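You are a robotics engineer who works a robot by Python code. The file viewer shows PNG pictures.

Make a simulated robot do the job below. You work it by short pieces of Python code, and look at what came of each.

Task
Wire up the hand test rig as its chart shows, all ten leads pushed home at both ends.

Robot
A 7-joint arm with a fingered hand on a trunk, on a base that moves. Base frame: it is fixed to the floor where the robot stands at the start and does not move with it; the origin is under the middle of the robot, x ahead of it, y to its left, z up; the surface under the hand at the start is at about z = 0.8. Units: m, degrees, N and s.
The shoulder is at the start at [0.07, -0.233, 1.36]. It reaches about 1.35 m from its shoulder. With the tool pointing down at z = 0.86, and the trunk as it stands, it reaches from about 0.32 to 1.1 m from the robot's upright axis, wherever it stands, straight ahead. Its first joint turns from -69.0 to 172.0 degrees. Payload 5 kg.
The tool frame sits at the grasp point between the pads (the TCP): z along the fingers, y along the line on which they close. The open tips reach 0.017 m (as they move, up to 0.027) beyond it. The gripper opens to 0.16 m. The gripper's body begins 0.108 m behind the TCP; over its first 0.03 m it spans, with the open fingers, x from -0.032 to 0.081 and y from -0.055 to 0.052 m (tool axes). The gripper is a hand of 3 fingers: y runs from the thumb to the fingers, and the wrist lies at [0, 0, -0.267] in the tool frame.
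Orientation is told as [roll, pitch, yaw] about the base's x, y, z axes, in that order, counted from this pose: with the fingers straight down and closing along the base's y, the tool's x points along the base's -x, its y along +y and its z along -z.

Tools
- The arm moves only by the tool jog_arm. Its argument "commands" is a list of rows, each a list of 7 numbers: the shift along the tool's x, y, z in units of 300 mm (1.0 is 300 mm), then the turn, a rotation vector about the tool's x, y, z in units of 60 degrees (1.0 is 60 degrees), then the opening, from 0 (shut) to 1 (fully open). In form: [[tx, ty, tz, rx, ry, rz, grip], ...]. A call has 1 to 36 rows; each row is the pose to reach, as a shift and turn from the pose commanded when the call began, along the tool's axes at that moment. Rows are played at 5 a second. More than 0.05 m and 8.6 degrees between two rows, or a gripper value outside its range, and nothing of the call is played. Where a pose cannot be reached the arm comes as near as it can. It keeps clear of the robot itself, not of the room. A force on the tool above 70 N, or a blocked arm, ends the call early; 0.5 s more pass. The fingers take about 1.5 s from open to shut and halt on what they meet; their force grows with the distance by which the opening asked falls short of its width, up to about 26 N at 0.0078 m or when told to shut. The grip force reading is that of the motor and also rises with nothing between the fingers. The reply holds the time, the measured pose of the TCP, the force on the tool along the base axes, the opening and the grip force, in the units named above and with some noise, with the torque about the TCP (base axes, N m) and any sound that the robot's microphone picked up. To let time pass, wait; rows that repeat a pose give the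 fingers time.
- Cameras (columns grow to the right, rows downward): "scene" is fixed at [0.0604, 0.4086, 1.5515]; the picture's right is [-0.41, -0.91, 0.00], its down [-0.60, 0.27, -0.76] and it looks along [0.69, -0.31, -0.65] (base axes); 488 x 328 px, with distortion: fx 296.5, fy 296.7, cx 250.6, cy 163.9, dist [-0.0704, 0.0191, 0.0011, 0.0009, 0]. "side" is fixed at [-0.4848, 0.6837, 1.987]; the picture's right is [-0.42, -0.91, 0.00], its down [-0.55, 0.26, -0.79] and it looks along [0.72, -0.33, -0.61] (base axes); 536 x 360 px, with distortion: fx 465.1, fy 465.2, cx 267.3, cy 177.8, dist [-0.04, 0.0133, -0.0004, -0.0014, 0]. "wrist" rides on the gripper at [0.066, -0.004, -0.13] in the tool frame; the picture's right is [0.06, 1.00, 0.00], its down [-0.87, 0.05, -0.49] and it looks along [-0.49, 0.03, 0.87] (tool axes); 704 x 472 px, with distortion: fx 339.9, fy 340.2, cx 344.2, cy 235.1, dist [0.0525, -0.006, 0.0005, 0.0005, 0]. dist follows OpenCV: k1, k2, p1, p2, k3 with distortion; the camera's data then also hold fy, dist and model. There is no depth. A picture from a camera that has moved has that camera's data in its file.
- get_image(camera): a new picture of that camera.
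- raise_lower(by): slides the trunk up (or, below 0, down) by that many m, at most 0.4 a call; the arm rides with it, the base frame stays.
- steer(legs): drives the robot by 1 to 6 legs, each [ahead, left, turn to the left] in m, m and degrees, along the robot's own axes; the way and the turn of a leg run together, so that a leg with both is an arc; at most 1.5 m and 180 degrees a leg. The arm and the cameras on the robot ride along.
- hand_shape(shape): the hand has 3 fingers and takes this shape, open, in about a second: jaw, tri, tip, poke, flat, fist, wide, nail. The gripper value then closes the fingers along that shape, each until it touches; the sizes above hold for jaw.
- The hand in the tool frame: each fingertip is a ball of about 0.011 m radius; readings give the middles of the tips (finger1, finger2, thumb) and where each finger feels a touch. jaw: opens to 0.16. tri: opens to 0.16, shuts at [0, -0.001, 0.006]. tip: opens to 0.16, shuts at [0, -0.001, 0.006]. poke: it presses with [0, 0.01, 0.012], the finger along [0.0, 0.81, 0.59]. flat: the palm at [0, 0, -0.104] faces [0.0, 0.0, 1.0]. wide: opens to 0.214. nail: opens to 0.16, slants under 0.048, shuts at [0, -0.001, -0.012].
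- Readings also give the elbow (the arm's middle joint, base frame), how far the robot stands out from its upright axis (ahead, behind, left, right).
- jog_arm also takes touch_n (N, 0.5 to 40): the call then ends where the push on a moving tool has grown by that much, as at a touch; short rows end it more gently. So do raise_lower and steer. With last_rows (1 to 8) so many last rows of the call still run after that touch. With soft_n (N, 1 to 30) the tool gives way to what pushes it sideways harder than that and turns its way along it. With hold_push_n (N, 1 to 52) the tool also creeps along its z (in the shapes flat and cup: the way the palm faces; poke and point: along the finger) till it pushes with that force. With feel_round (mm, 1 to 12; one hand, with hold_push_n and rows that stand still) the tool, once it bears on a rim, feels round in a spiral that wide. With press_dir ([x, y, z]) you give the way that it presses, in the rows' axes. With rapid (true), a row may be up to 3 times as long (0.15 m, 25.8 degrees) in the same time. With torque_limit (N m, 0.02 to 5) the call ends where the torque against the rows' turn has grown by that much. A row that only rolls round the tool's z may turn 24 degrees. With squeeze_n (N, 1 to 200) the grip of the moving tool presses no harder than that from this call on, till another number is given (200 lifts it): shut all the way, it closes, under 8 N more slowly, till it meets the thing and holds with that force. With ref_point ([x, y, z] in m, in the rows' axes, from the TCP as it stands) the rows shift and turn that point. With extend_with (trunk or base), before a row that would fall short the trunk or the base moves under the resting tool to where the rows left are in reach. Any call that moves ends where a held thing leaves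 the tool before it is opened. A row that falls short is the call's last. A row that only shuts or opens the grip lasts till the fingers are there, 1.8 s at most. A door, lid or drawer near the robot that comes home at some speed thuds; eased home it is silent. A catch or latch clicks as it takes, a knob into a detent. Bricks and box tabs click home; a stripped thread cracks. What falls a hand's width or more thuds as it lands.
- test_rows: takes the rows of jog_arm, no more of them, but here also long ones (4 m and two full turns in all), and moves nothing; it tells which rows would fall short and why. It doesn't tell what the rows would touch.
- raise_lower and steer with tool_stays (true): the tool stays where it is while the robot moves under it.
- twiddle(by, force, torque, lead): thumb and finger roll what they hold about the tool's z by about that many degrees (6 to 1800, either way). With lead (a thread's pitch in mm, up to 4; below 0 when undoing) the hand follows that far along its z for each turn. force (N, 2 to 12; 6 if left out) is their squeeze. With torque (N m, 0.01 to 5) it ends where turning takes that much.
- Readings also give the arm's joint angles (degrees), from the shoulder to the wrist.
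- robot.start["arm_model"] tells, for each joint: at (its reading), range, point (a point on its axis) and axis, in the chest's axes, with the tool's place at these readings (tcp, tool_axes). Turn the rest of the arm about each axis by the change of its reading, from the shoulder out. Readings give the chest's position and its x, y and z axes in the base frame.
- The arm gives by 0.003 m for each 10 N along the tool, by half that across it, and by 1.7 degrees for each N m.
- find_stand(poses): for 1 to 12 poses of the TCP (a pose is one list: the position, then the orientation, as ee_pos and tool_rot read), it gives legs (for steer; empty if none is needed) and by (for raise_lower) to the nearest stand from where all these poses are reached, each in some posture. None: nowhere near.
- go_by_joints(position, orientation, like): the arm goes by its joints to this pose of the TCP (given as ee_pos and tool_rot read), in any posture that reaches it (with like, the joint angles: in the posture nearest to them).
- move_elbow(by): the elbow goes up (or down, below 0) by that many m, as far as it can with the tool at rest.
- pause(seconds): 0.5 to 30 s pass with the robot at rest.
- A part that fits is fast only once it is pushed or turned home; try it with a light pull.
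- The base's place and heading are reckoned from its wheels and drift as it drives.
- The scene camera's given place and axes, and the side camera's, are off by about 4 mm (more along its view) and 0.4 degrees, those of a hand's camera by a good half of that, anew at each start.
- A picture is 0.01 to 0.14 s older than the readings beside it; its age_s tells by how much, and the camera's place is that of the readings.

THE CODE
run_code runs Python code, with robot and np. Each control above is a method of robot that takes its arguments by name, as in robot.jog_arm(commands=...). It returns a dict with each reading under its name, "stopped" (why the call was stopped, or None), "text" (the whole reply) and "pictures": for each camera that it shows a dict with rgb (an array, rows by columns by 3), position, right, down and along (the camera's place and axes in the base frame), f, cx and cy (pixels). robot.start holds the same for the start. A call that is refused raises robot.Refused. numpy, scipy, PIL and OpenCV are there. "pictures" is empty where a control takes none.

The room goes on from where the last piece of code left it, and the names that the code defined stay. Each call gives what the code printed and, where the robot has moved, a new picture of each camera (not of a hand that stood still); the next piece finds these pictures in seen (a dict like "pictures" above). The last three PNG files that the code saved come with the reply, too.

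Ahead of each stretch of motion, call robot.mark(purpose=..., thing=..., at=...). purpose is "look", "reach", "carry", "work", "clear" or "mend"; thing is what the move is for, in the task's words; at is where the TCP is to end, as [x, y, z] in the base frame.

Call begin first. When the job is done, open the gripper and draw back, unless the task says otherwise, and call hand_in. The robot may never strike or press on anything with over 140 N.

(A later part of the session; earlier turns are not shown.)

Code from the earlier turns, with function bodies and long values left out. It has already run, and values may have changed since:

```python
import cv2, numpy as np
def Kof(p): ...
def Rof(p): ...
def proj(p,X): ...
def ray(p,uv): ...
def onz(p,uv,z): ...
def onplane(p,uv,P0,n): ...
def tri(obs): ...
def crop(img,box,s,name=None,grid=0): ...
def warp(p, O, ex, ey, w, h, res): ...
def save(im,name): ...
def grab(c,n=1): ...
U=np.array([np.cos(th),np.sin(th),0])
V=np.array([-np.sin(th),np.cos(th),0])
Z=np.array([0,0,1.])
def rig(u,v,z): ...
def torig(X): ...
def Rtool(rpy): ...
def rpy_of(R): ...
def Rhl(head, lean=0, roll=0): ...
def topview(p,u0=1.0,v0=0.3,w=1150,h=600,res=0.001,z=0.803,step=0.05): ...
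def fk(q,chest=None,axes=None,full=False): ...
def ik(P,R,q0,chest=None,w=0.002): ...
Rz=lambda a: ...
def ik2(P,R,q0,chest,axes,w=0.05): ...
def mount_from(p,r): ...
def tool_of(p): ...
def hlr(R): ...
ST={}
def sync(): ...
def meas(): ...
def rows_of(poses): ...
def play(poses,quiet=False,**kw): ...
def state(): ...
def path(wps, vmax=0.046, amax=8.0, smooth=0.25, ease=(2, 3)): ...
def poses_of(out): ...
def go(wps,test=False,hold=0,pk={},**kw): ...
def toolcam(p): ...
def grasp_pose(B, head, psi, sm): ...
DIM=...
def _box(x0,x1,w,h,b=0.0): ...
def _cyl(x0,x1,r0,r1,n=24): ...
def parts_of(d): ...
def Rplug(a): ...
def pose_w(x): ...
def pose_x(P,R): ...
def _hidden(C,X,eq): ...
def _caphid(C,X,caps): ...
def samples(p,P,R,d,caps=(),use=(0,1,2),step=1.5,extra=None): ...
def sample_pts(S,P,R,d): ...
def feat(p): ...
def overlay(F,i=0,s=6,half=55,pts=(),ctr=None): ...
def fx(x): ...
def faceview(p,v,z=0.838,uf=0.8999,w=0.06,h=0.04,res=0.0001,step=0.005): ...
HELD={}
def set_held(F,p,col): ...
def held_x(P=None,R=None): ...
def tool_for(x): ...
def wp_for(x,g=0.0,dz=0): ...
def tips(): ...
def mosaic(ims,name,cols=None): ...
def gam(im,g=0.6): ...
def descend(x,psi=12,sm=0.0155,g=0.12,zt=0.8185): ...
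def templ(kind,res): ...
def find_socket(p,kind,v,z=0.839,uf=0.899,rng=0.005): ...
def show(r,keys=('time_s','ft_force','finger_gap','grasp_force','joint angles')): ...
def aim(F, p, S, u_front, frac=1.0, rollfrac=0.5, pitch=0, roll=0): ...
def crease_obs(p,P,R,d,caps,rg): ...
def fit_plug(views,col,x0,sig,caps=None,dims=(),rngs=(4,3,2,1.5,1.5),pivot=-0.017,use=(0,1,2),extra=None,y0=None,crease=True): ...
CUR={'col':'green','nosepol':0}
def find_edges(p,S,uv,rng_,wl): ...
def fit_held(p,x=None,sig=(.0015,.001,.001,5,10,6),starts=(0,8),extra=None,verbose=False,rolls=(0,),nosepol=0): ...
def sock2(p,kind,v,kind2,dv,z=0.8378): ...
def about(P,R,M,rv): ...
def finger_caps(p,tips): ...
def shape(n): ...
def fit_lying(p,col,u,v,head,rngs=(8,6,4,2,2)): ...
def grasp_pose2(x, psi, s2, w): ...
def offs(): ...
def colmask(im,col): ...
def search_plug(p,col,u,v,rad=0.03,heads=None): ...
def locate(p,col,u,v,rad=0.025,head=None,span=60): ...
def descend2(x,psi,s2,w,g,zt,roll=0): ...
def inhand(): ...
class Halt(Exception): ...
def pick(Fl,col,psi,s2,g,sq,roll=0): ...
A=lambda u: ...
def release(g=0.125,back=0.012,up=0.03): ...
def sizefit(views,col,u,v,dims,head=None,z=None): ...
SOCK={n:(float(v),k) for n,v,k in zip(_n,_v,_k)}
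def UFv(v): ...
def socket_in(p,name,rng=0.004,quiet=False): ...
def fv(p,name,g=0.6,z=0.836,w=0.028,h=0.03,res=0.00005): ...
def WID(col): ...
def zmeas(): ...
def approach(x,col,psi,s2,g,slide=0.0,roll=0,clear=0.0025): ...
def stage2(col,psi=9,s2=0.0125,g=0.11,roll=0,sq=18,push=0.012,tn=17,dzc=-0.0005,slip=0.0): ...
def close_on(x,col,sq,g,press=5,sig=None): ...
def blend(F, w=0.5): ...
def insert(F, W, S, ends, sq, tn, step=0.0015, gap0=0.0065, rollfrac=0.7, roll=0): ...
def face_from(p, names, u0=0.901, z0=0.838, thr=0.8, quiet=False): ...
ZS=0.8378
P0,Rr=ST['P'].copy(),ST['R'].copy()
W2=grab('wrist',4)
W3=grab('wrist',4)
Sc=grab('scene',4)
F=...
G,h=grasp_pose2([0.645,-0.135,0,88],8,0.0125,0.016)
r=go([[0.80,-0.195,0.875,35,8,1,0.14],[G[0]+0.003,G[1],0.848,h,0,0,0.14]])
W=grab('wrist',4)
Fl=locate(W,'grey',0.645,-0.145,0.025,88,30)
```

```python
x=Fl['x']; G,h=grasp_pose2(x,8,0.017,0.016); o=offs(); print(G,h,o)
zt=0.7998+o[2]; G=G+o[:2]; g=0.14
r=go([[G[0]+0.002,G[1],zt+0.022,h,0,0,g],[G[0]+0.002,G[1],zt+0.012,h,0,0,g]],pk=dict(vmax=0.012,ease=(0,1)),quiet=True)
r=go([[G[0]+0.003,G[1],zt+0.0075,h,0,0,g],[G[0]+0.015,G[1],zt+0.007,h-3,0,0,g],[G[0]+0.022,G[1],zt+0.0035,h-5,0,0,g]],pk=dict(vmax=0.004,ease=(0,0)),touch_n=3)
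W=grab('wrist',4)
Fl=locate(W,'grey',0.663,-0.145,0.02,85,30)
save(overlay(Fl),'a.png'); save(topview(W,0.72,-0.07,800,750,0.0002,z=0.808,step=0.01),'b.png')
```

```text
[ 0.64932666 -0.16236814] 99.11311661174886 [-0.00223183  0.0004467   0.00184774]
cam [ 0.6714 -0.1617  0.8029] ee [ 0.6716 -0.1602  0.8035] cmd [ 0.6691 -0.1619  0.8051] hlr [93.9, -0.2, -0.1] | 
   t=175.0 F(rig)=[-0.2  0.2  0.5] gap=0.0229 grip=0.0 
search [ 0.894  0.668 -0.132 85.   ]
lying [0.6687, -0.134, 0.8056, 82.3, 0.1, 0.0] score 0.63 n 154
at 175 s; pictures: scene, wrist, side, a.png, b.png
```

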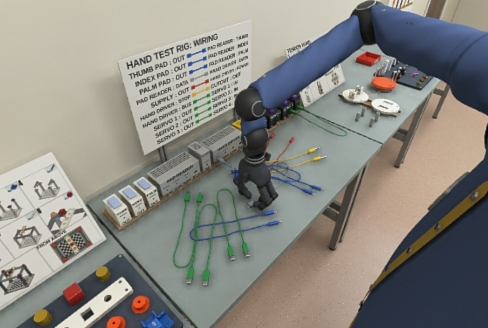

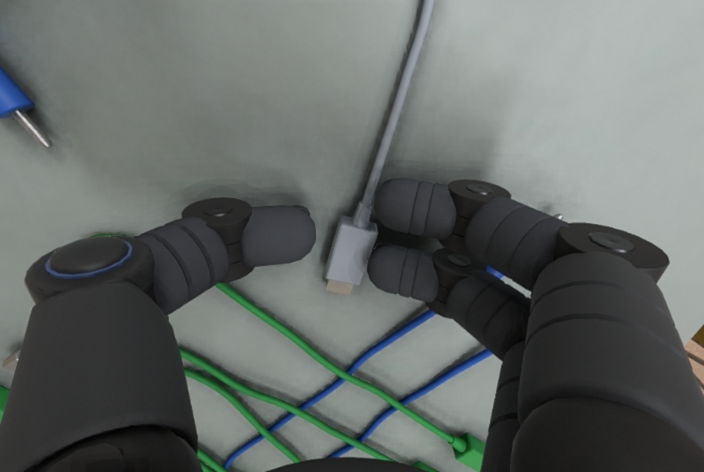

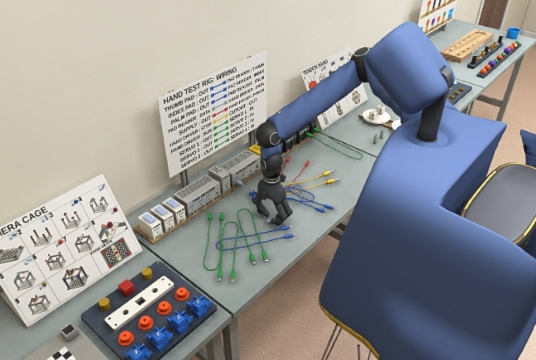

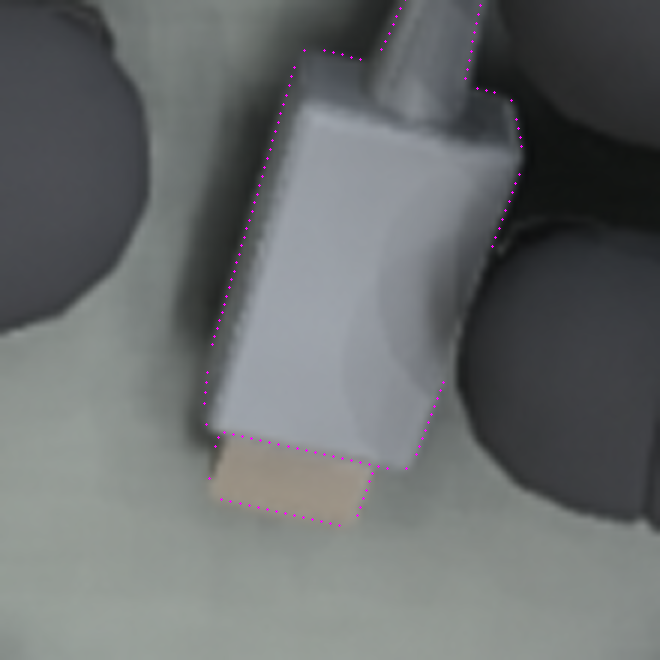

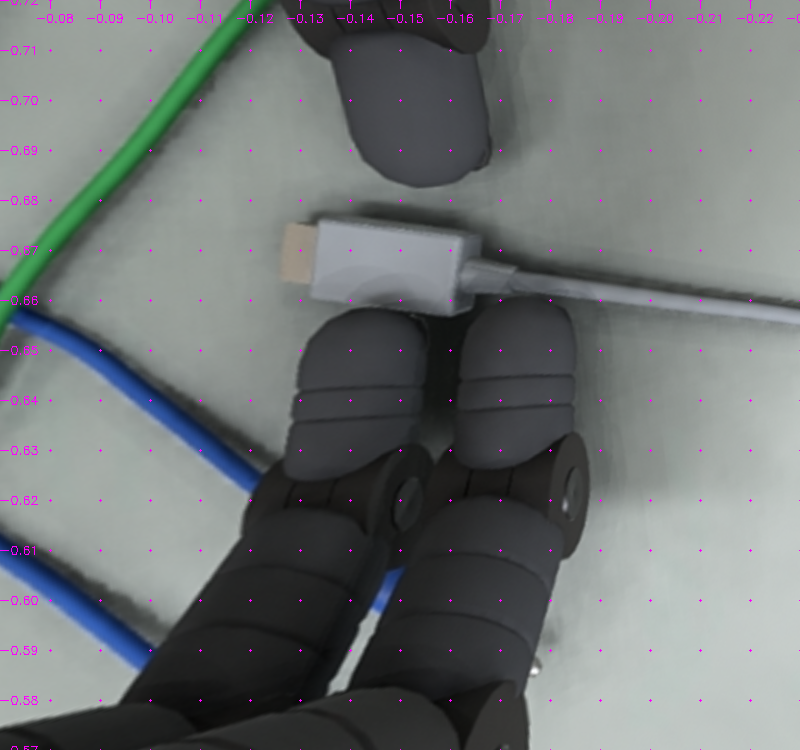

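```python
x=Fl['x'].copy(); x[0]+=0.0035
G,h=grasp_pose2(x,8.5,0.0125,0.016); o=offs(); print(G,h,o); G=G+o[:2]; zt=0.7998+o[2]
r=go([[G[0],G[1],zt+0.002,h,0,0,g],[G[0],G[1],zt-0.005,h,0,0,g]],pk=dict(vmax=0.003,ease=(0,0),smooth=0.1),touch_n=2.5)
print(zmeas())
if zmeas()>0.8023: raise Halt('high')
Fg=close_on(x,'grey',12,g)
print(ST['r']['touch'],tips())
save(overlay(Fg),'a.png')
```

```text
[ 0.66989808 -0.15888187] 90.79149673215862 [-0.00265455 -0.00035159  0.00187958]
cam [ 0.6688 -0.1583  0.7984] ee [ 0.6682 -0.1569  0.798 ] cmd [ 0.6688 -0.1583  0.7984] hlr [90.6, -0.5, -0.2] | stopped in row 4: the force on the tool changed by as much as was aske
   t=176.4 F(rig)=[ 0.6 -0.5  2.8] gap=0.0221 grip=0.0 > touch: [[0.0124, 0.0205, -0.001], [-0.0166, 0.019, -0.0017], -]
0.7982052033319487
cam [ 0.6696 -0.1583  0.7988] ee [ 0.6687 -0.1597  0.7984] cmd [ 0.6696 -0.1583  0.7988] hlr [90.5, -0.3, -0.2] | 
   t=177.7 F(rig)=[-0.4  0.3  5. ] gap=0.012 grip=0.0 > mean force: [-0.37, 0.04, 4.1] > touch: [[0.0148, 0.0113, -0.0025], [-0.0139, 0.0117, -0.0056], [-0.0015, -0.0115, -0.007]]
grasped [0.6739, -0.1327, 0.8057, 77.6, 0.4, -0.6] score 0.65 [[-43.8, 9.7, 5.7], [-15.4, 17.1, 5.8], [-21.8, -19.1, 6.3]]
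[[0.0148, 0.0113, -0.0025], [-0.0139, 0.0117, -0.0056], [-0.0015, -0.0115, -0.007]] [[0.015, 0.0147, -0.0121], [-0.0143, 0.0155, -0.0125], [0.0, -0.0183, -0.0132]]
at 178 s; pictures: scene, wrist, side, a.png
```

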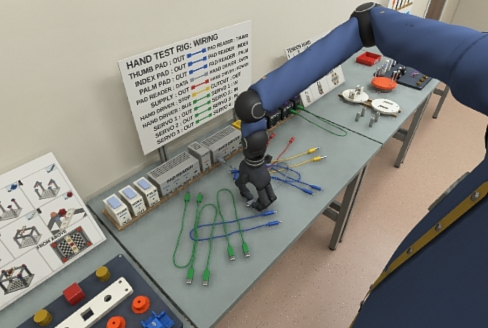

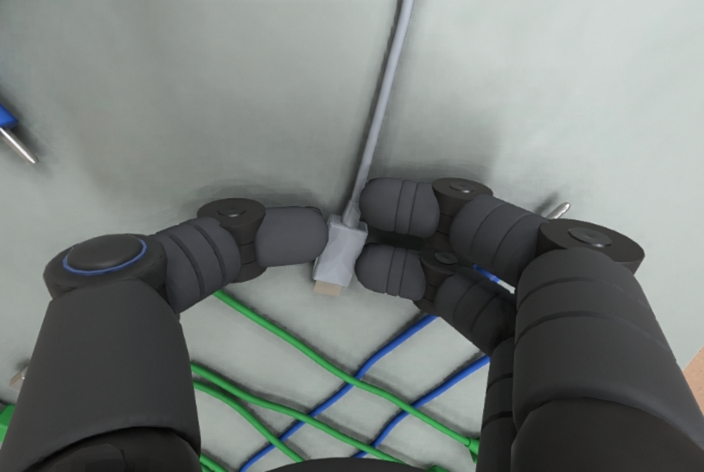

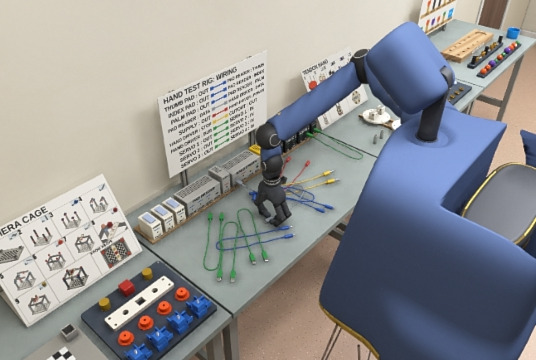

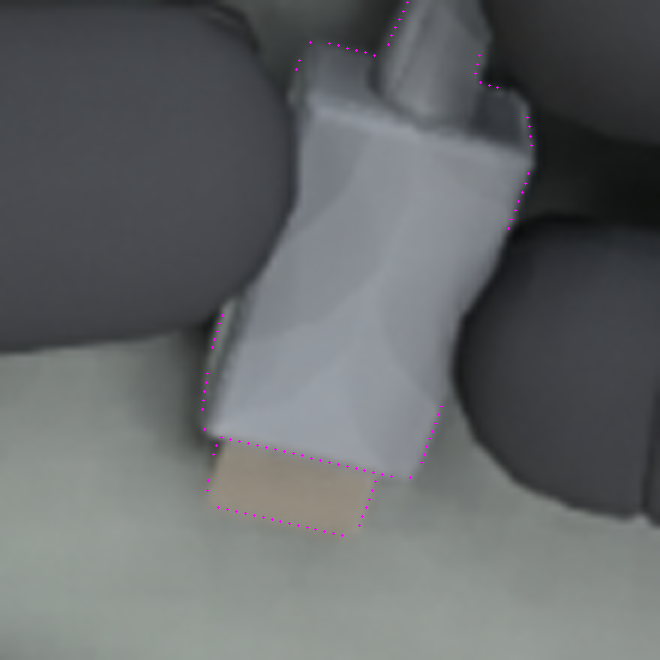

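```python
r=play([(ST['P'],ST['R'],0.0)]*2,squeeze_n=14,hold_push_n=5)
W=grab('wrist',3); CUR['col']='grey'
Fg=fit_plug([W],'grey',Fg['x'],[.003,.003,.0005,5,2,3],caps=[finger_caps(W,tips())],rngs=(6,4,3,2,2))
set_held(Fg,W,'grey'); print('grasped',fx(Fg['x']),'score %.2f'%Fg['score'],inhand()); Fg['W']=W
save(overlay(Fg),'a.png')
```

```text
cam [ 0.6679 -0.1592  0.7982] ee [ 0.6682 -0.1597  0.7979] cmd [ 0.6679 -0.1592  0.7982] hlr [90.5, -0.2, -0.1] | 
   t=178.4 F(rig)=[ 1.  -1.6  3. ] gap=0.01 grip=13.9 > mean force: [-0.22, -1.0, 3.39] > touch: [[0.014, 0.0059, -0.0079], [-0.0133, 0.0094, -0.0091], [-0.003, -0.0093, -0.0089]]
grasped [0.6712, -0.133, 0.8057, 81.3, 0.1, -0.6] score 0.69 [[-43.3, 9.8, 4.3], [-14.0, 16.1, 3.8], [-23.4, -17.6, 5.9]]
at 178 s; pictures: scene, wrist, side, a.png
```

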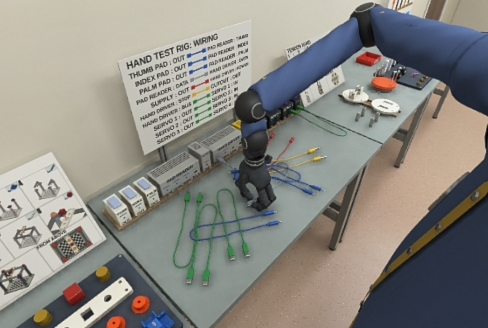

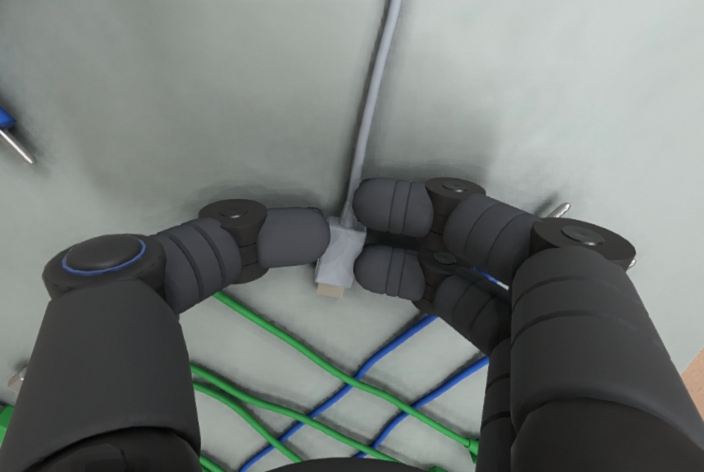

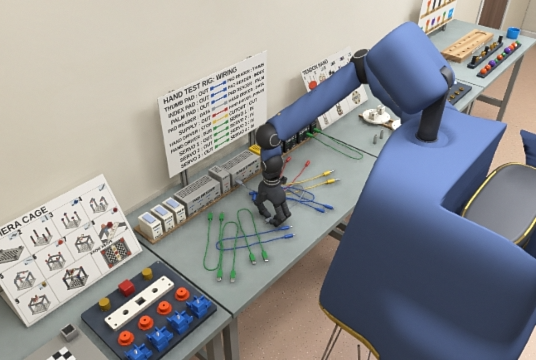

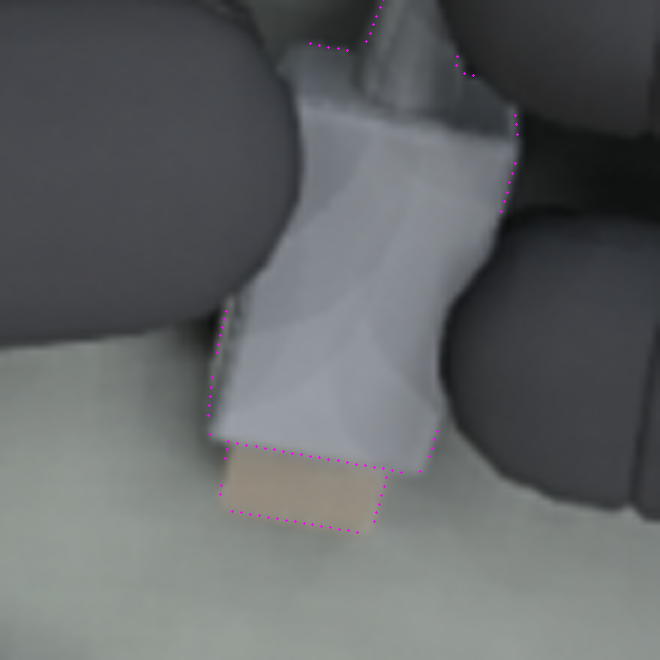

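```python
def carry_to(name,mids,gap=0.011,roll=0,vmax=0.035,amax=7,lift=0.014,pitch=0):
    col=HELD['col']; v=SOCK[name][0]; s=state()
    w=wp_for([UFv(v)-DIM[col]['nL']-gap,v,ZS,0,pitch,roll])
    w0=list(w); w0[0]-=0.03; w0[2]+=0.003
    robot.mark(purpose='carry',thing='%s lead plug to its socket (%s)'%(col,name),at=[float(a) for a in rig(*w[:3])])
    up=list(s); up[2]+=lift; up[6]=0
    go([up],pk=dict(vmax=0.008,ease=(0,0)),quiet=True)
    return go(list(mids)+[w0,w],pk=dict(vmax=vmax,amax=amax,ease=(1,3)))
r=carry_to('dataR',[[0.685,-0.15,0.832,80,0,0,0],[0.76,-0.115,0.842,38,0,0,0]])
W=grab('wrist',4); print(ST['r']['touch'],tips())
print('pred',fx(held_x()))
F=fit_held(W,starts=(-8,0,8),verbose=True); S,c=socket_in(W,'dataR')
print(face_from(W,['supply','dataR','index','thumb','palm'],thr=0.7))
mosaic([overlay(F),fv(W,'dataR',w=0.04,h=0.033)],'a.png',2)
```

```text
cam [ 0.8554 -0.0993  0.8292] ee [ 0.8564 -0.1004  0.8302] cmd [ 0.8553 -0.0996  0.8304] hlr [9.4, -0.2, 0.4] | 
   t=182.7 F(rig)=[-0.1  0.1  0.3] gap=0.0093 grip=13.7 > touch: [[0.0117, 0.0047, -0.0074], [-0.0125, 0.008, -0.0112], [-0.0031, -0.0075, -0.0098]]
[[0.0117, 0.0047, -0.0074], [-0.0125, 0.008, -0.0112], [-0.0031, -0.0075, -0.0098]] [[0.0151, 0.0131, -0.0115], [-0.0147, 0.0156, -0.0124], [-0.0002, -0.0171, -0.0134]]
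pred [0.8818, -0.0985, 0.8363, 0.3, 0.1, -0.1]
    [0.8816, -0.0982, 0.836, 0.9, -0.6, -0.6] 0.75 105
    [0.8816, -0.0982, 0.836, 0.9, -0.6, -0.6] 0.75 105
    [0.8816, -0.0982, 0.836, 0.9, -0.6, -0.6] 0.75 105
fit [0.8816, -0.0982, 0.836, 0.9, -0.6, -0.6] score 0.75 n 105 W 16.4 11.7 tip [ 0.8892 -0.0981  0.836 ]
socket dataR [ 0.9    -0.0987  0.8366] in plane [ 0.9003 -0.0986  0.8362] match 0.92
['dataR', 'index'] u 0.8990 z [0.8377 0.8373] dv [0.3 0.3]
{'dataR': array([ 0.8989541 , -0.09870645,  0.83771215]), 'index': array([ 0.8989541 , -0.05670645,  0.83731963])}
at 183 s; pictures: scene, wrist, side, a.png
```

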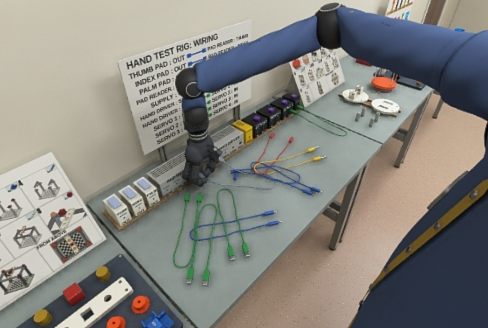

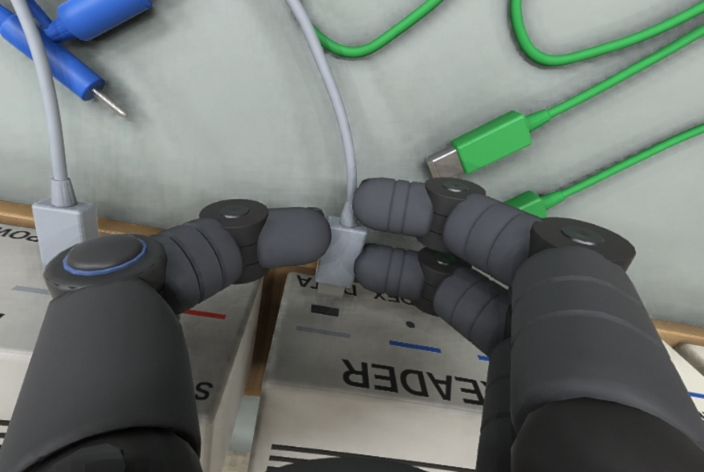

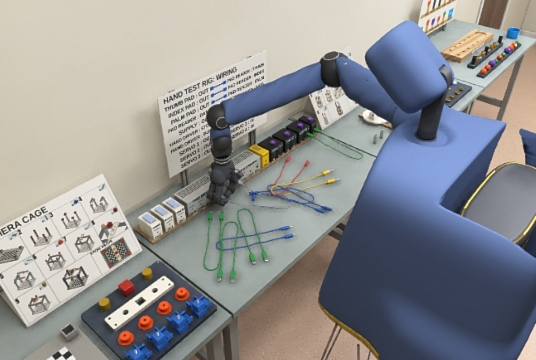

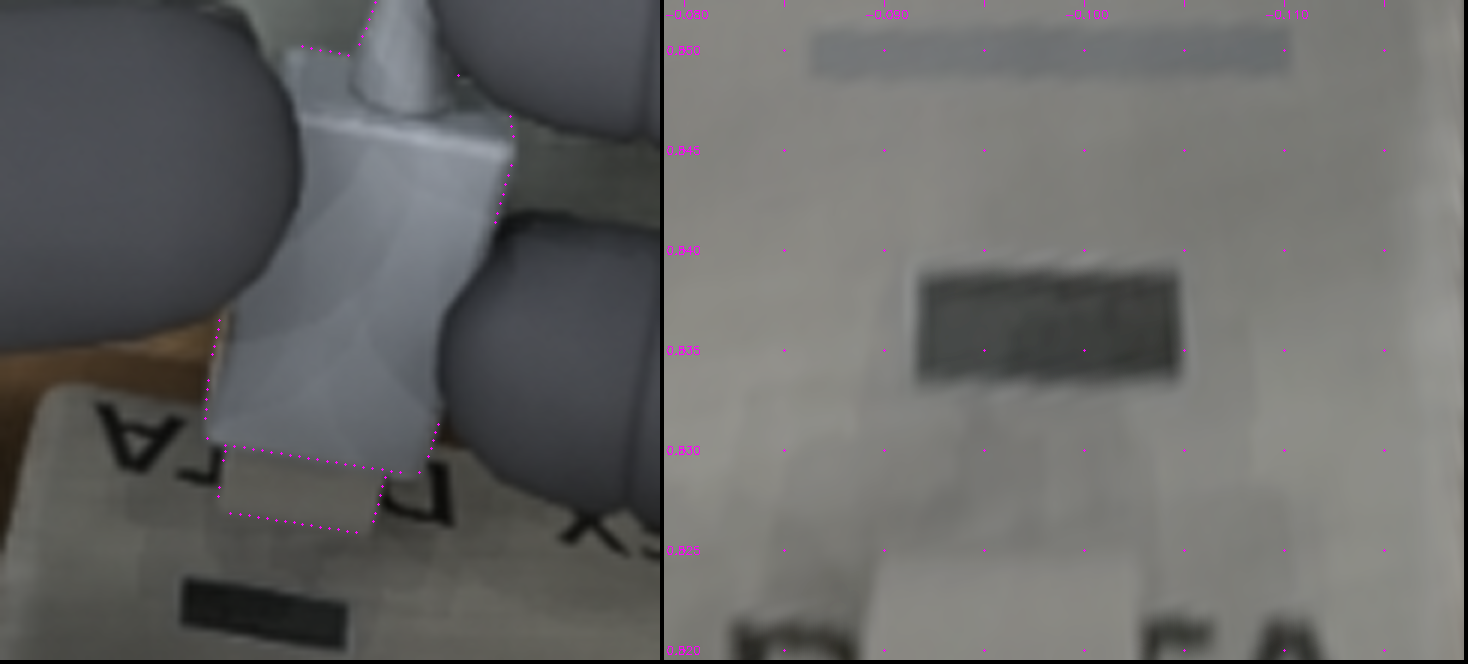

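```python
def push_home(F,W,S,sq,t1=7,t2=17,depth1=0.0035,over=0.006,rollfrac=0.7,roll=0,gap0=0.0055):
    nL=DIM[HELD['col']]['nL']; u0=F['x'][0]-S[0]; u1=max(-nL-gap0,u0+0.001)
    robot.mark(purpose='work',thing='push the %s plug home'%HELD['col'],at=[float(a) for a in aim(F,W,S,S[0],rollfrac=rollfrac,roll=roll)[0]])
    Pe,Re=aim(F,W,S,S[0],rollfrac=rollfrac,roll=roll); ST['home']=(Pe,Re)
    us=[u1,u1+0.0015]+list(np.arange(u1+0.003,-nL+depth1+1e-6,0.0015))
    r=play([(Pe+u*U,Re,0.0) for u in us],touch_n=t1,squeeze_n=sq)
    ST['snap']='snap' in r['text'] or 'click' in r['text']
    left=(Pe-ST['P'])@U; print('left to go %.1f mm'%(left*1000))
    if r['stopped']: return r
    st=0.0015 if nL<0.012 else 0.0025
    r=play([(Pe+u*U,Re,0.0) for u in np.arange(us[-1]+st,over+1e-6,st)],touch_n=t2)
    ST['snap']|='snap' in r['text'] or 'click' in r['text']; print('left to go %.1f mm'%((Pe-meas()[0])@U*1000)); return r
S=np.array([0.8995,-0.0987,0.8375])
r=push_home(F,W,S,14)
W2=grab('wrist',3)
F2=fit_held(W2,starts=(-4,4),extra=lambda X:torig(X)[:,0]<0.898)
mosaic([overlay(F2),fv(W2,'dataR',w=0.04,h=0.033)],'a.png',2)
```

```text
cam [ 0.8616 -0.0993  0.8297] ee [ 0.8635 -0.1004  0.8292] cmd [ 0.8617 -0.0993  0.8297] hlr [8.4, 0.2, 0.9] | stopped in row 6: the force on the tool changed by as much as was aske
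   t=184.9 F(rig)=[-2.7 -0.1  0.7] gap=0.0091 grip=13.4 > touch: [[0.0132, 0.0056, -0.0069], [-0.0143, 0.0077, -0.0108], [-0.0037, -0.008, -0.0085]]
left to go 11.6 mm
fit [0.8877, -0.0988, 0.8374, 0.5, 2.5, 0.1] score 0.76 n 101 W 16.4 11.8 tip [ 0.8954 -0.0987  0.8378]
at 186 s; pictures: scene, wrist, side, a.png
```

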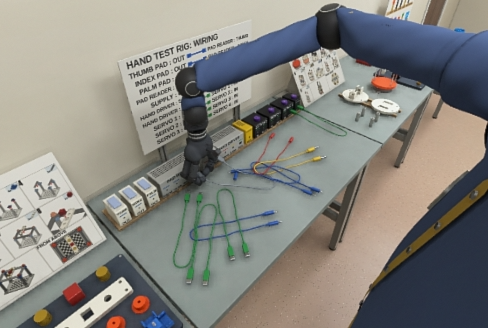

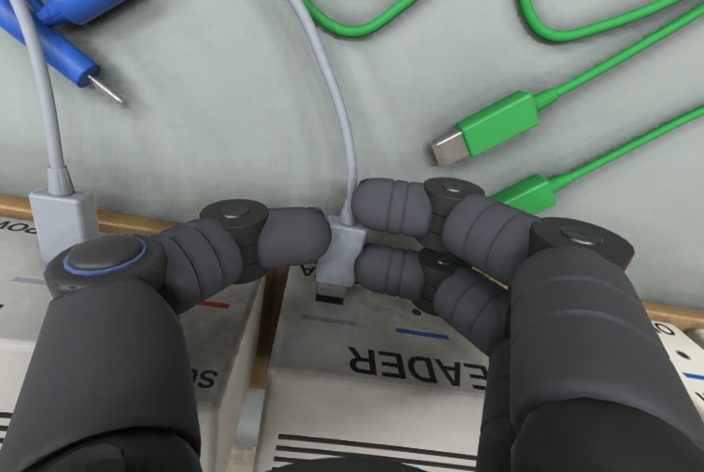

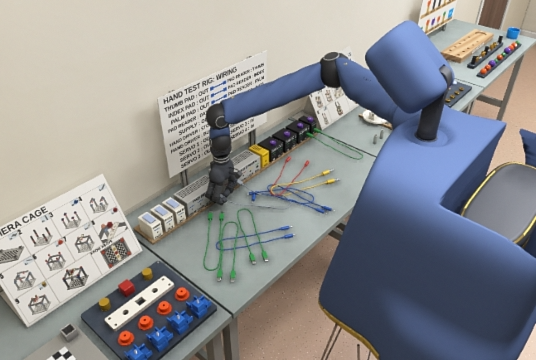

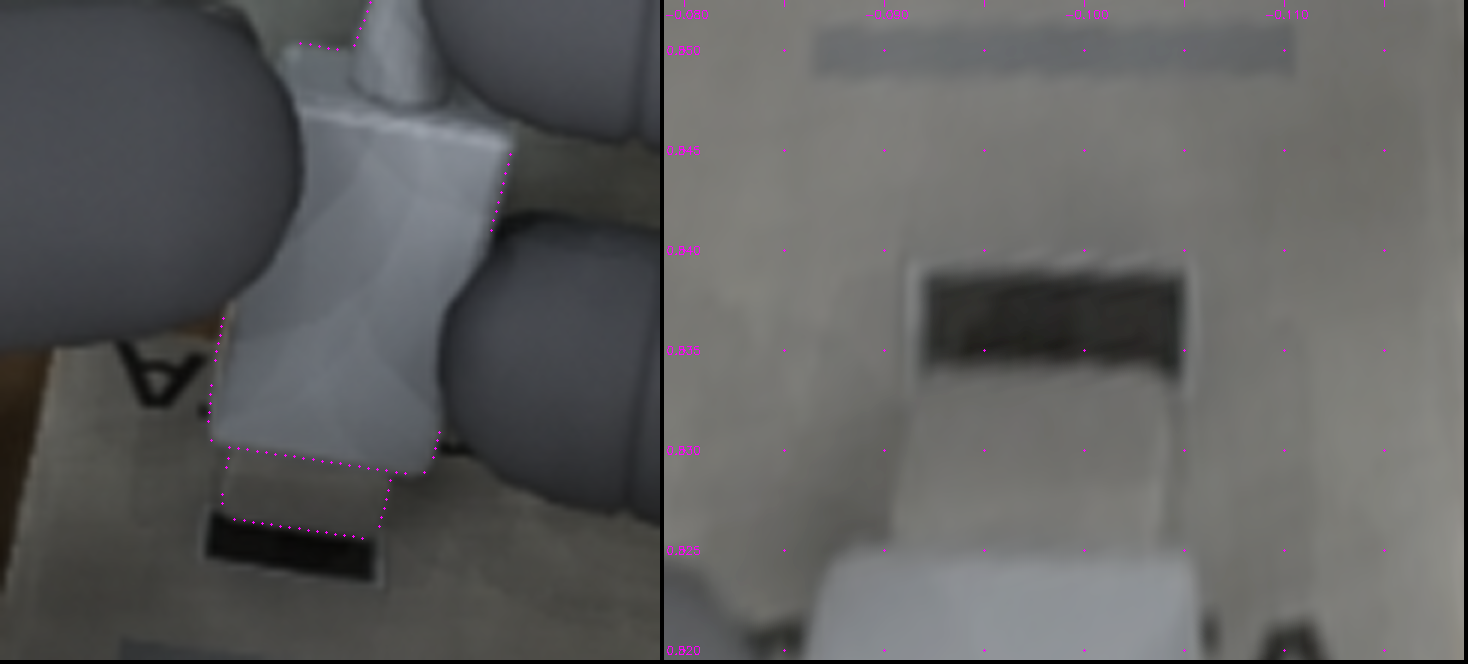

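```python
Pe,Re=ST['home']; P0=ST['P'].copy(); 
# keep the commanded frame of the last push, shifted by what the picture shows
Pe2=Pe+0.0040*Z-0.0004*V-0.0035*U
ps=[(Pe+(-0.0132)*U+0.001*Z,Re,0.0),(Pe2-0.0098*U,Re,0.0)]+[(Pe2+u*U,Re,0.0) for u in (-0.0085,-0.007,-0.0055,-0.004,-0.0025)]
r=play(ps,touch_n=9)
print('left %.1f'%((Pe2-meas()[0])@U*1000))
if not r['stopped']:
    r=play([(Pe2+u*U,Re,0.0) for u in np.arange(-0.001,0.0061,0.0015)],touch_n=16); print('left %.1f'%((Pe2-meas()[0])@U*1000))
W4=grab('wrist',3)
F2=fit_held(W4,starts=(-4,4),extra=lambda X:torig(X)[:,0]<0.896)
mosaic([overlay(F2),fv(W4,'dataR',w=0.04,h=0.033)],'a.png',2)
```

```text
cam [ 0.8626 -0.1007  0.8353] ee [ 0.8635 -0.1001  0.8352] cmd [ 0.8626 -0.1007  0.8353] hlr [8.3, 0.3, 0.9] | stopped in row 7: the force on the tool changed by as much as was aske
   t=190.0 F(rig)=[-2.7 -0.8  0.4] gap=0.0089 grip=14.3 > touch: [[0.0127, 0.0046, -0.0042], [-0.014, 0.0081, -0.0105], [-0.0026, -0.0084, -0.0081]]
left 7.2
fit [0.8875, -0.0997, 0.8432, 1.3, 3.3, -0.2] score 0.65 n 106 W 16.2 11.8 tip [ 0.8951 -0.0996  0.8436]
at 190 s; pictures: scene, wrist, side, a.png
```

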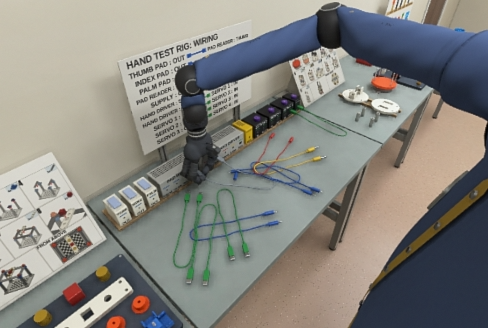

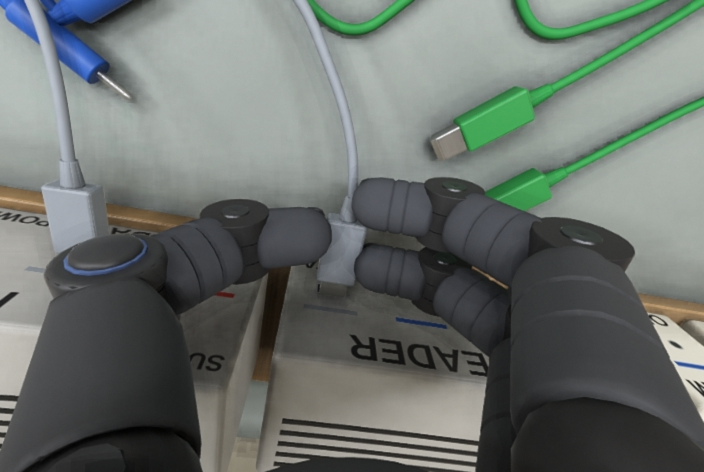

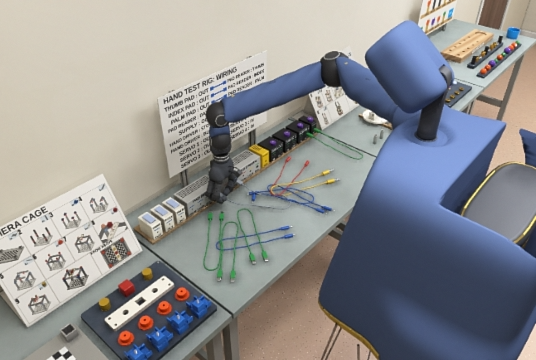

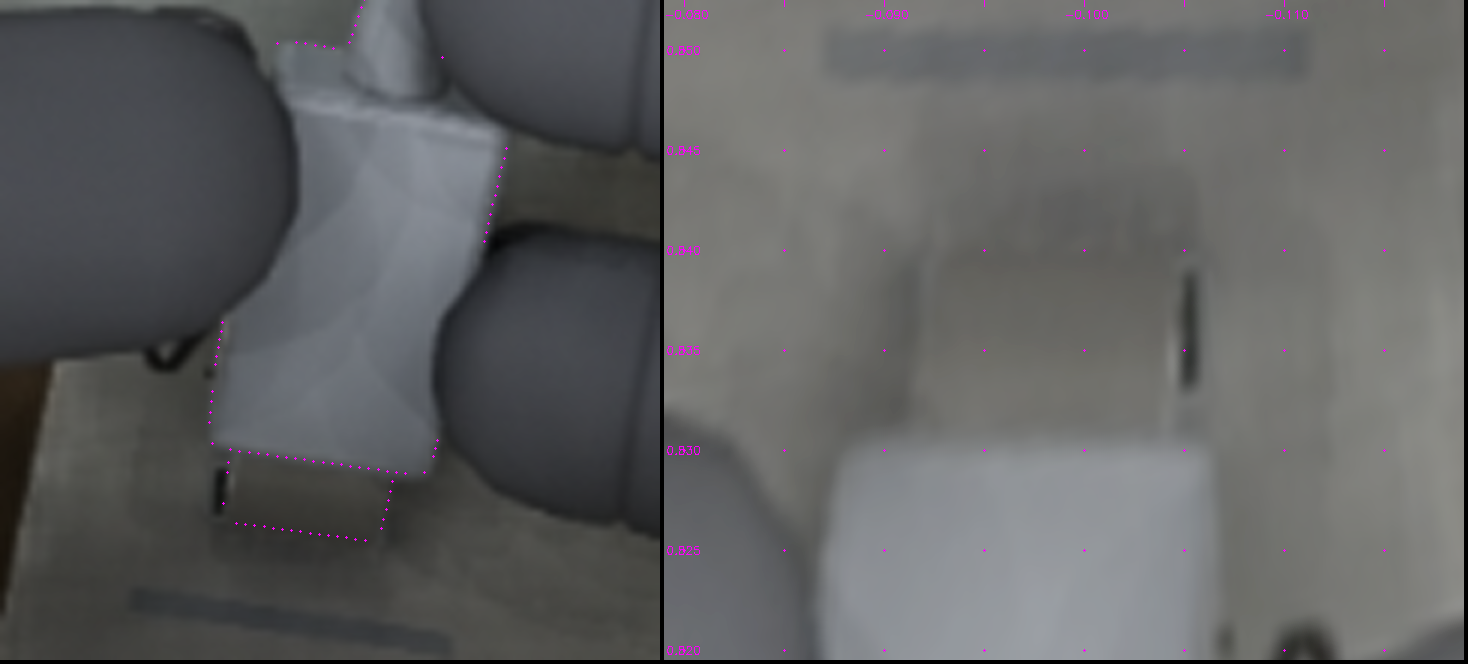

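```python
def feel(mm=2.5,push=14):
    d=ST['R'].T@U
    r=play([(ST['P'],ST['R'],0.0)]*4,hold_push_n=push,feel_round=mm,press_dir=[float(a) for a in d])
    ST['snap']='snap' in r['text'] or 'click' in r['text']; return r
P0,Rr=ST['P'].copy(),ST['R'].copy(); P1=P0-0.0012*Z-0.0007*V
r=play([(P1-0.002*U,Rr,0.0)]+[(P1+u*U,Rr,0.0) for u in (-0.001,0.0005,0.002,0.0035,0.005)],touch_n=9)
if not r['stopped']:
    r=play([(P1+u*U,Rr,0.0) for u in np.arange(0.0065,0.0141,0.0015)],touch_n=15)
elif (ST['P']-P0)@U<0.0015: r=feel(2,14)
print('went %.1f'%((meas()[0]-P0)@U*1000))
W5=grab('wrist',3)
F2=fit_held(W5,starts=(-4,4),extra=lambda X:torig(X)[:,0]<0.896)
mosaic([overlay(F2),fv(W5,'dataR',w=0.04,h=0.033)],'a.png',2)
```

```text
cam [ 0.8661 -0.1004  0.8356] ee [ 0.866  -0.1     0.8352] cmd [ 0.8676 -0.1014  0.8341] hlr [8.3, 0.2, 0.8] | 
   t=191.6 F(rig)=[-5.6 -0.3  0.1] gap=0.0084 grip=14.6 > touch: [[0.0133, 0.0053, -0.0039], [-0.0141, 0.008, -0.0092], [-0.0023, -0.0076, -0.0068]]
cam [ 0.8733 -0.1004  0.8357] ee [ 0.8746 -0.1002  0.8352] cmd [ 0.8766 -0.1014  0.8341] hlr [8.5, 0.3, 0.8] | 
   t=193.3 F(rig)=[-11.1  -0.    2.4] gap=0.0069 grip=13.9 > touch: [[0.0109, 0.0068, -0.0039], [-0.0143, 0.009, -0.0088], [-0.0037, -0.0081, -0.0047]]
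went 10.7
fit [0.8984, -0.0989, 0.8431, 4.4, 0.1, 0.3] score 0.51 n 45 W 16.4 11.6 tip [ 0.906  -0.0983  0.8431]
at 193 s; pictures: scene, wrist, side, a.png
```

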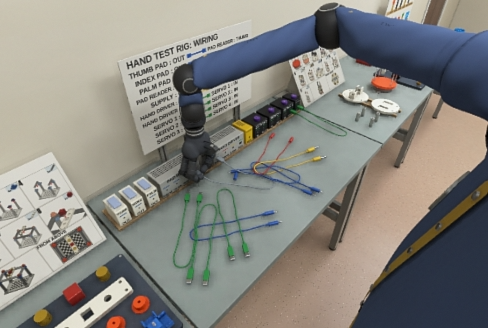

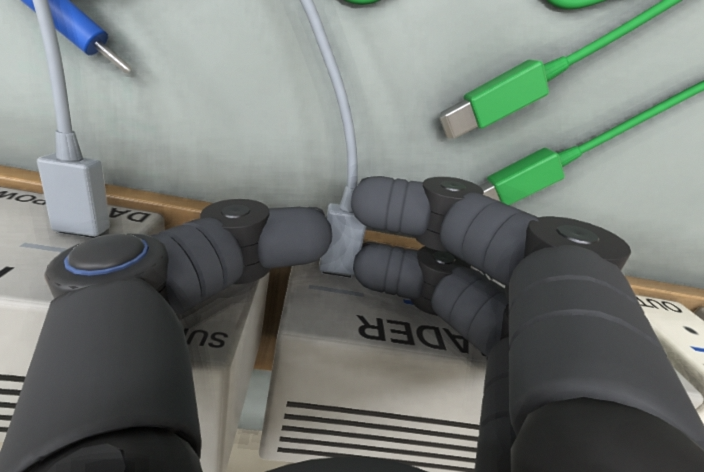

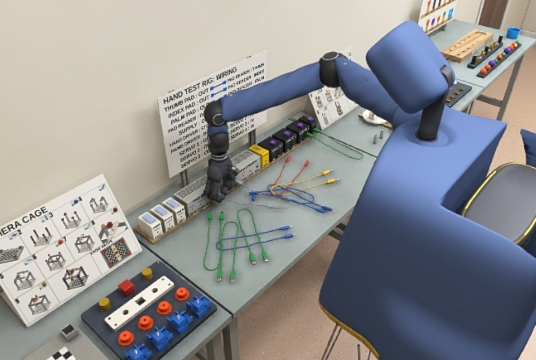

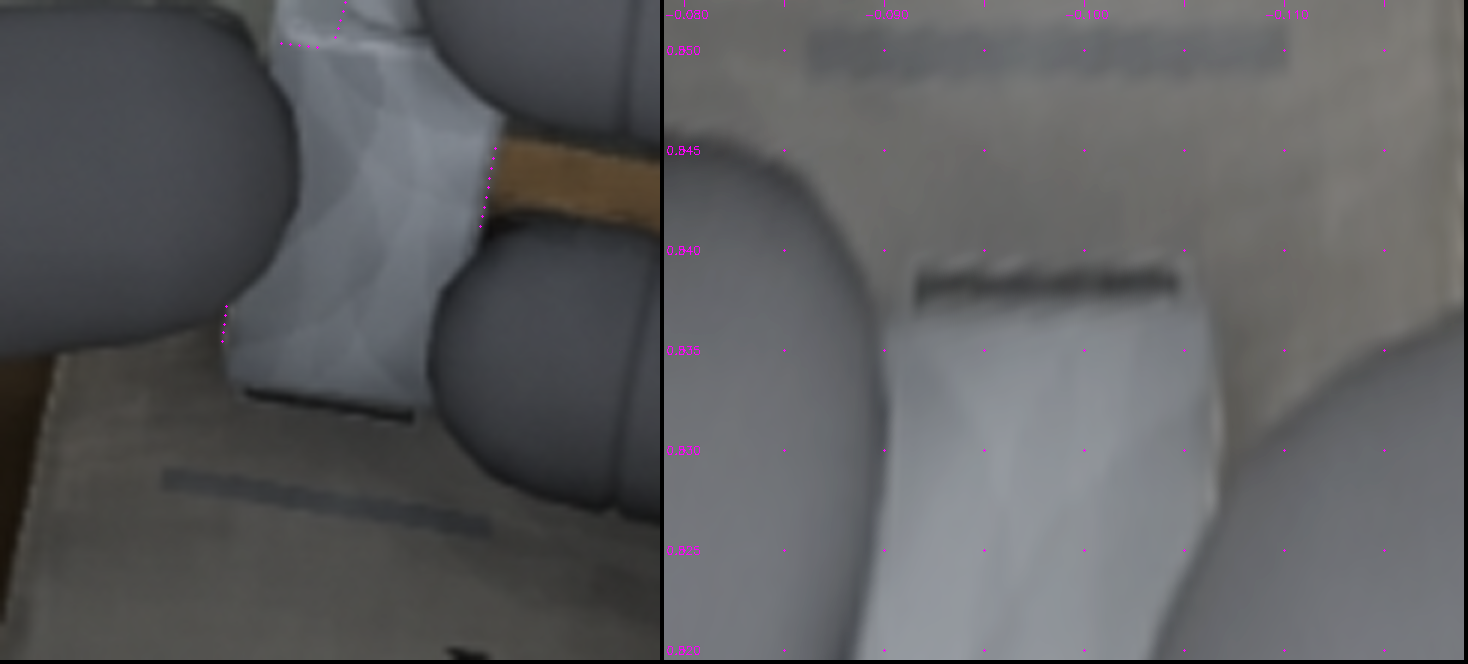

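```python
P0,Rr=ST['P'].copy(),ST['R'].copy()
r=play([(P0,Rr,0.0)]+[(P0+u*U,Rr,0.0) for u in (0.001,0.002,0.003,0.004,0.005)],touch_n=10,squeeze_n=24)
W5=grab('wrist',3); print(tips())
mosaic([gam(crop(W5['rgb'],(285,185,395,295),6),0.6),fv(W5,'dataR',w=0.04,h=0.033)],'a.png',2)
```

```text
cam [ 0.8756 -0.1005  0.8354] ee [ 0.8763 -0.0998  0.8351] cmd [ 0.8756 -0.1005  0.8354] hlr [8.3, 0.4, 0.8] | stopped in row 6: the force on the tool changed by as much as was aske
   t=195.1 F(rig)=[-5.6  0.1  1.9] gap=0.0062 grip=24.2 > touch: [[0.0105, 0.0055, -0.0028], [-0.0117, 0.0081, -0.0057], [-0.0049, -0.0079, -0.005]] > heard: snap
[[0.0157, 0.0118, -0.0106], [-0.0152, 0.0147, -0.0111], [0.0008, -0.0177, -0.0136]]
at 195 s; pictures: scene, wrist, side, a.png
```

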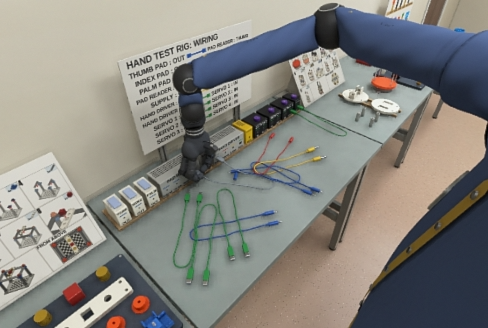

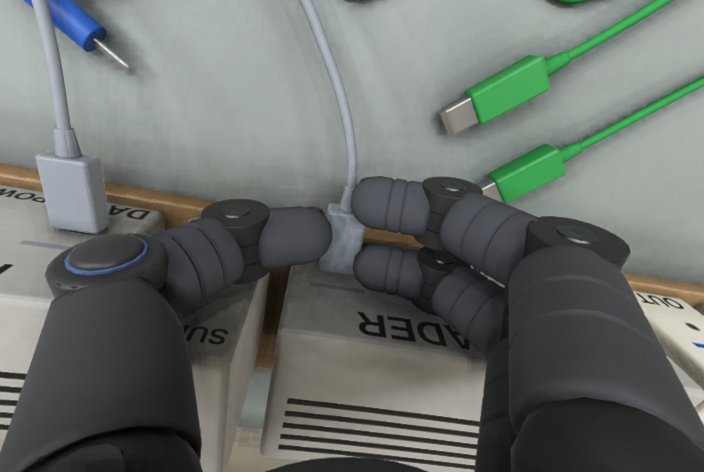

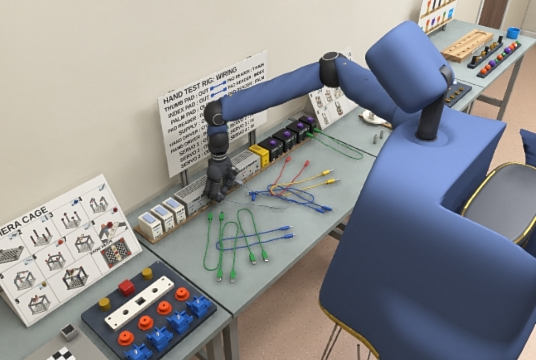

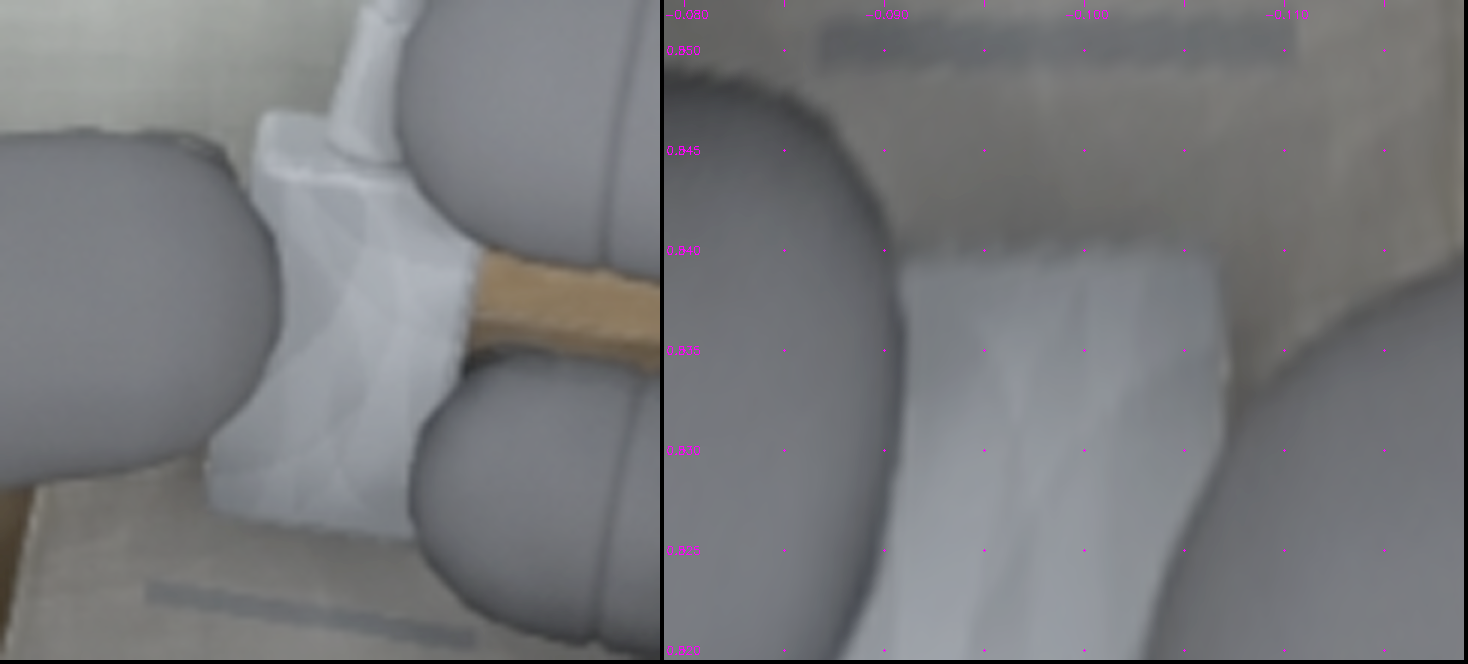

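```python
for nm,p in (('W3',W3),('W',W),('W2',W2),('W4',W4),('W5',W5)): print(nm,np.round(torig(p['position']),4))
CUR['col']='green'
b=search_plug(W5,'green',0.83,-0.06,0.02,np.arange(-75,-20,5)); print(b)
for p in (W,W2,W4,W5,W3):
    F1=fit_plug([p],'green',[b[1],b[2],0.8066,b[3],0,0],[.004,.004,.0003,8,1,1],caps=[finger_caps(p,tips())],rngs=(8,6,4,2,2),dims=('L','W','nW','nL')); print(fx(F1['x']),round(F1['score'],2),{k:round(F1['d'][k]*1e3,2) for k in ('L','W','nW','nL')})
Fm=fit_plug([W3,W5],'green',F1['x'],[.01,.01,.01,8,1,1],rngs=(8,6,4,2,2),dims=('L','W','nW','nL','H')); print('2 views',fx(Fm['x']),Fm['score'],{k:round(Fm['d'][k]*1e3,2) for k in ('L','W','nW','nL','H')})
CUR['col']='grey'
Fs=fit_plug([W3,W5],'grey',[0.898,-0.207,0.839,0,3,0],[.005,.005,.005,5,8,3],caps=[finger_caps(W3,[[0,0.022,0],[0,0.022,0],[0,-0.022,0]]),finger_caps(W5,tips())],rngs=(8,6,4,3,2,2),dims=('L','W','H'),use=(0,2)); print('seated',fx(Fs['x']),Fs['score'],{k:round(Fs['d'][k]*1e3,2) for k in ('L','W','H')})
mosaic([overlay(Fm,0),overlay(Fm,1),overlay(Fs,0),overlay(Fs,1)],'a.png',2)
```

```text
W3 [ 0.7666 -0.2301  0.9763]
W [ 0.7915 -0.1148  0.9591]
W2 [ 0.7968 -0.1151  0.9594]
W4 [ 0.7974 -0.1162  0.9648]
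W5 [ 0.8103 -0.116   0.9649]
(1.316380500793457, np.float64(0.8238106695458783), np.float64(-0.05347684852149856), np.int64(-50))
[0.824, -0.0528, 0.8066, -49.2, 0.1, 0.1] 0.87 {'L': np.float64(28.26), 'W': np.float64(14.08), 'nW': np.float64(5.82), 'nL': np.float64(13.24)}
[0.824, -0.0524, 0.8066, -48.7, 0.2, -0.0] 0.63 {'L': np.float64(28.45), 'W': np.float64(14.17), 'nW': np.float64(8.53), 'nL': np.float64(13.14)}
[0.824, -0.0531, 0.8066, -48.5, 0.1, -0.0] 0.62 {'L': np.float64(28.48), 'W': np.float64(14.15), 'nW': np.float64(8.62), 'nL': np.float64(13.06)}
[0.8249, -0.0527, 0.8066, -48.5, 0.1, -0.0] 0.63 {'L': np.float64(28.27), 'W': np.float64(14.14), 'nW': np.float64(8.59), 'nL': np.float64(12.98)}
[0.8249, -0.0551, 0.8066, -49.0, 0.1, 0.1] 0.81 {'L': np.float64(28.56), 'W': np.float64(14.26), 'nW': np.float64(10.33), 'nL': np.float64(7.87)}
2 views [0.8253, -0.0521, 0.8042, -48.5, -0.4, 0.4] 0.7033647795394309 {'L': np.float64(28.98), 'W': np.float64(14.37), 'nW': np.float64(10.0), 'nL': np.float64(12.91), 'H': np.float64(11.67)}
seated [0.9003, -0.2069, 0.8358, 1.0, 3.3, 0.5] 0.5490909539909035 {'L': np.float64(29.57), 'W': np.float64(17.09), 'H': np.float64(9.56)}
at 195 s; pictures: a.png
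```

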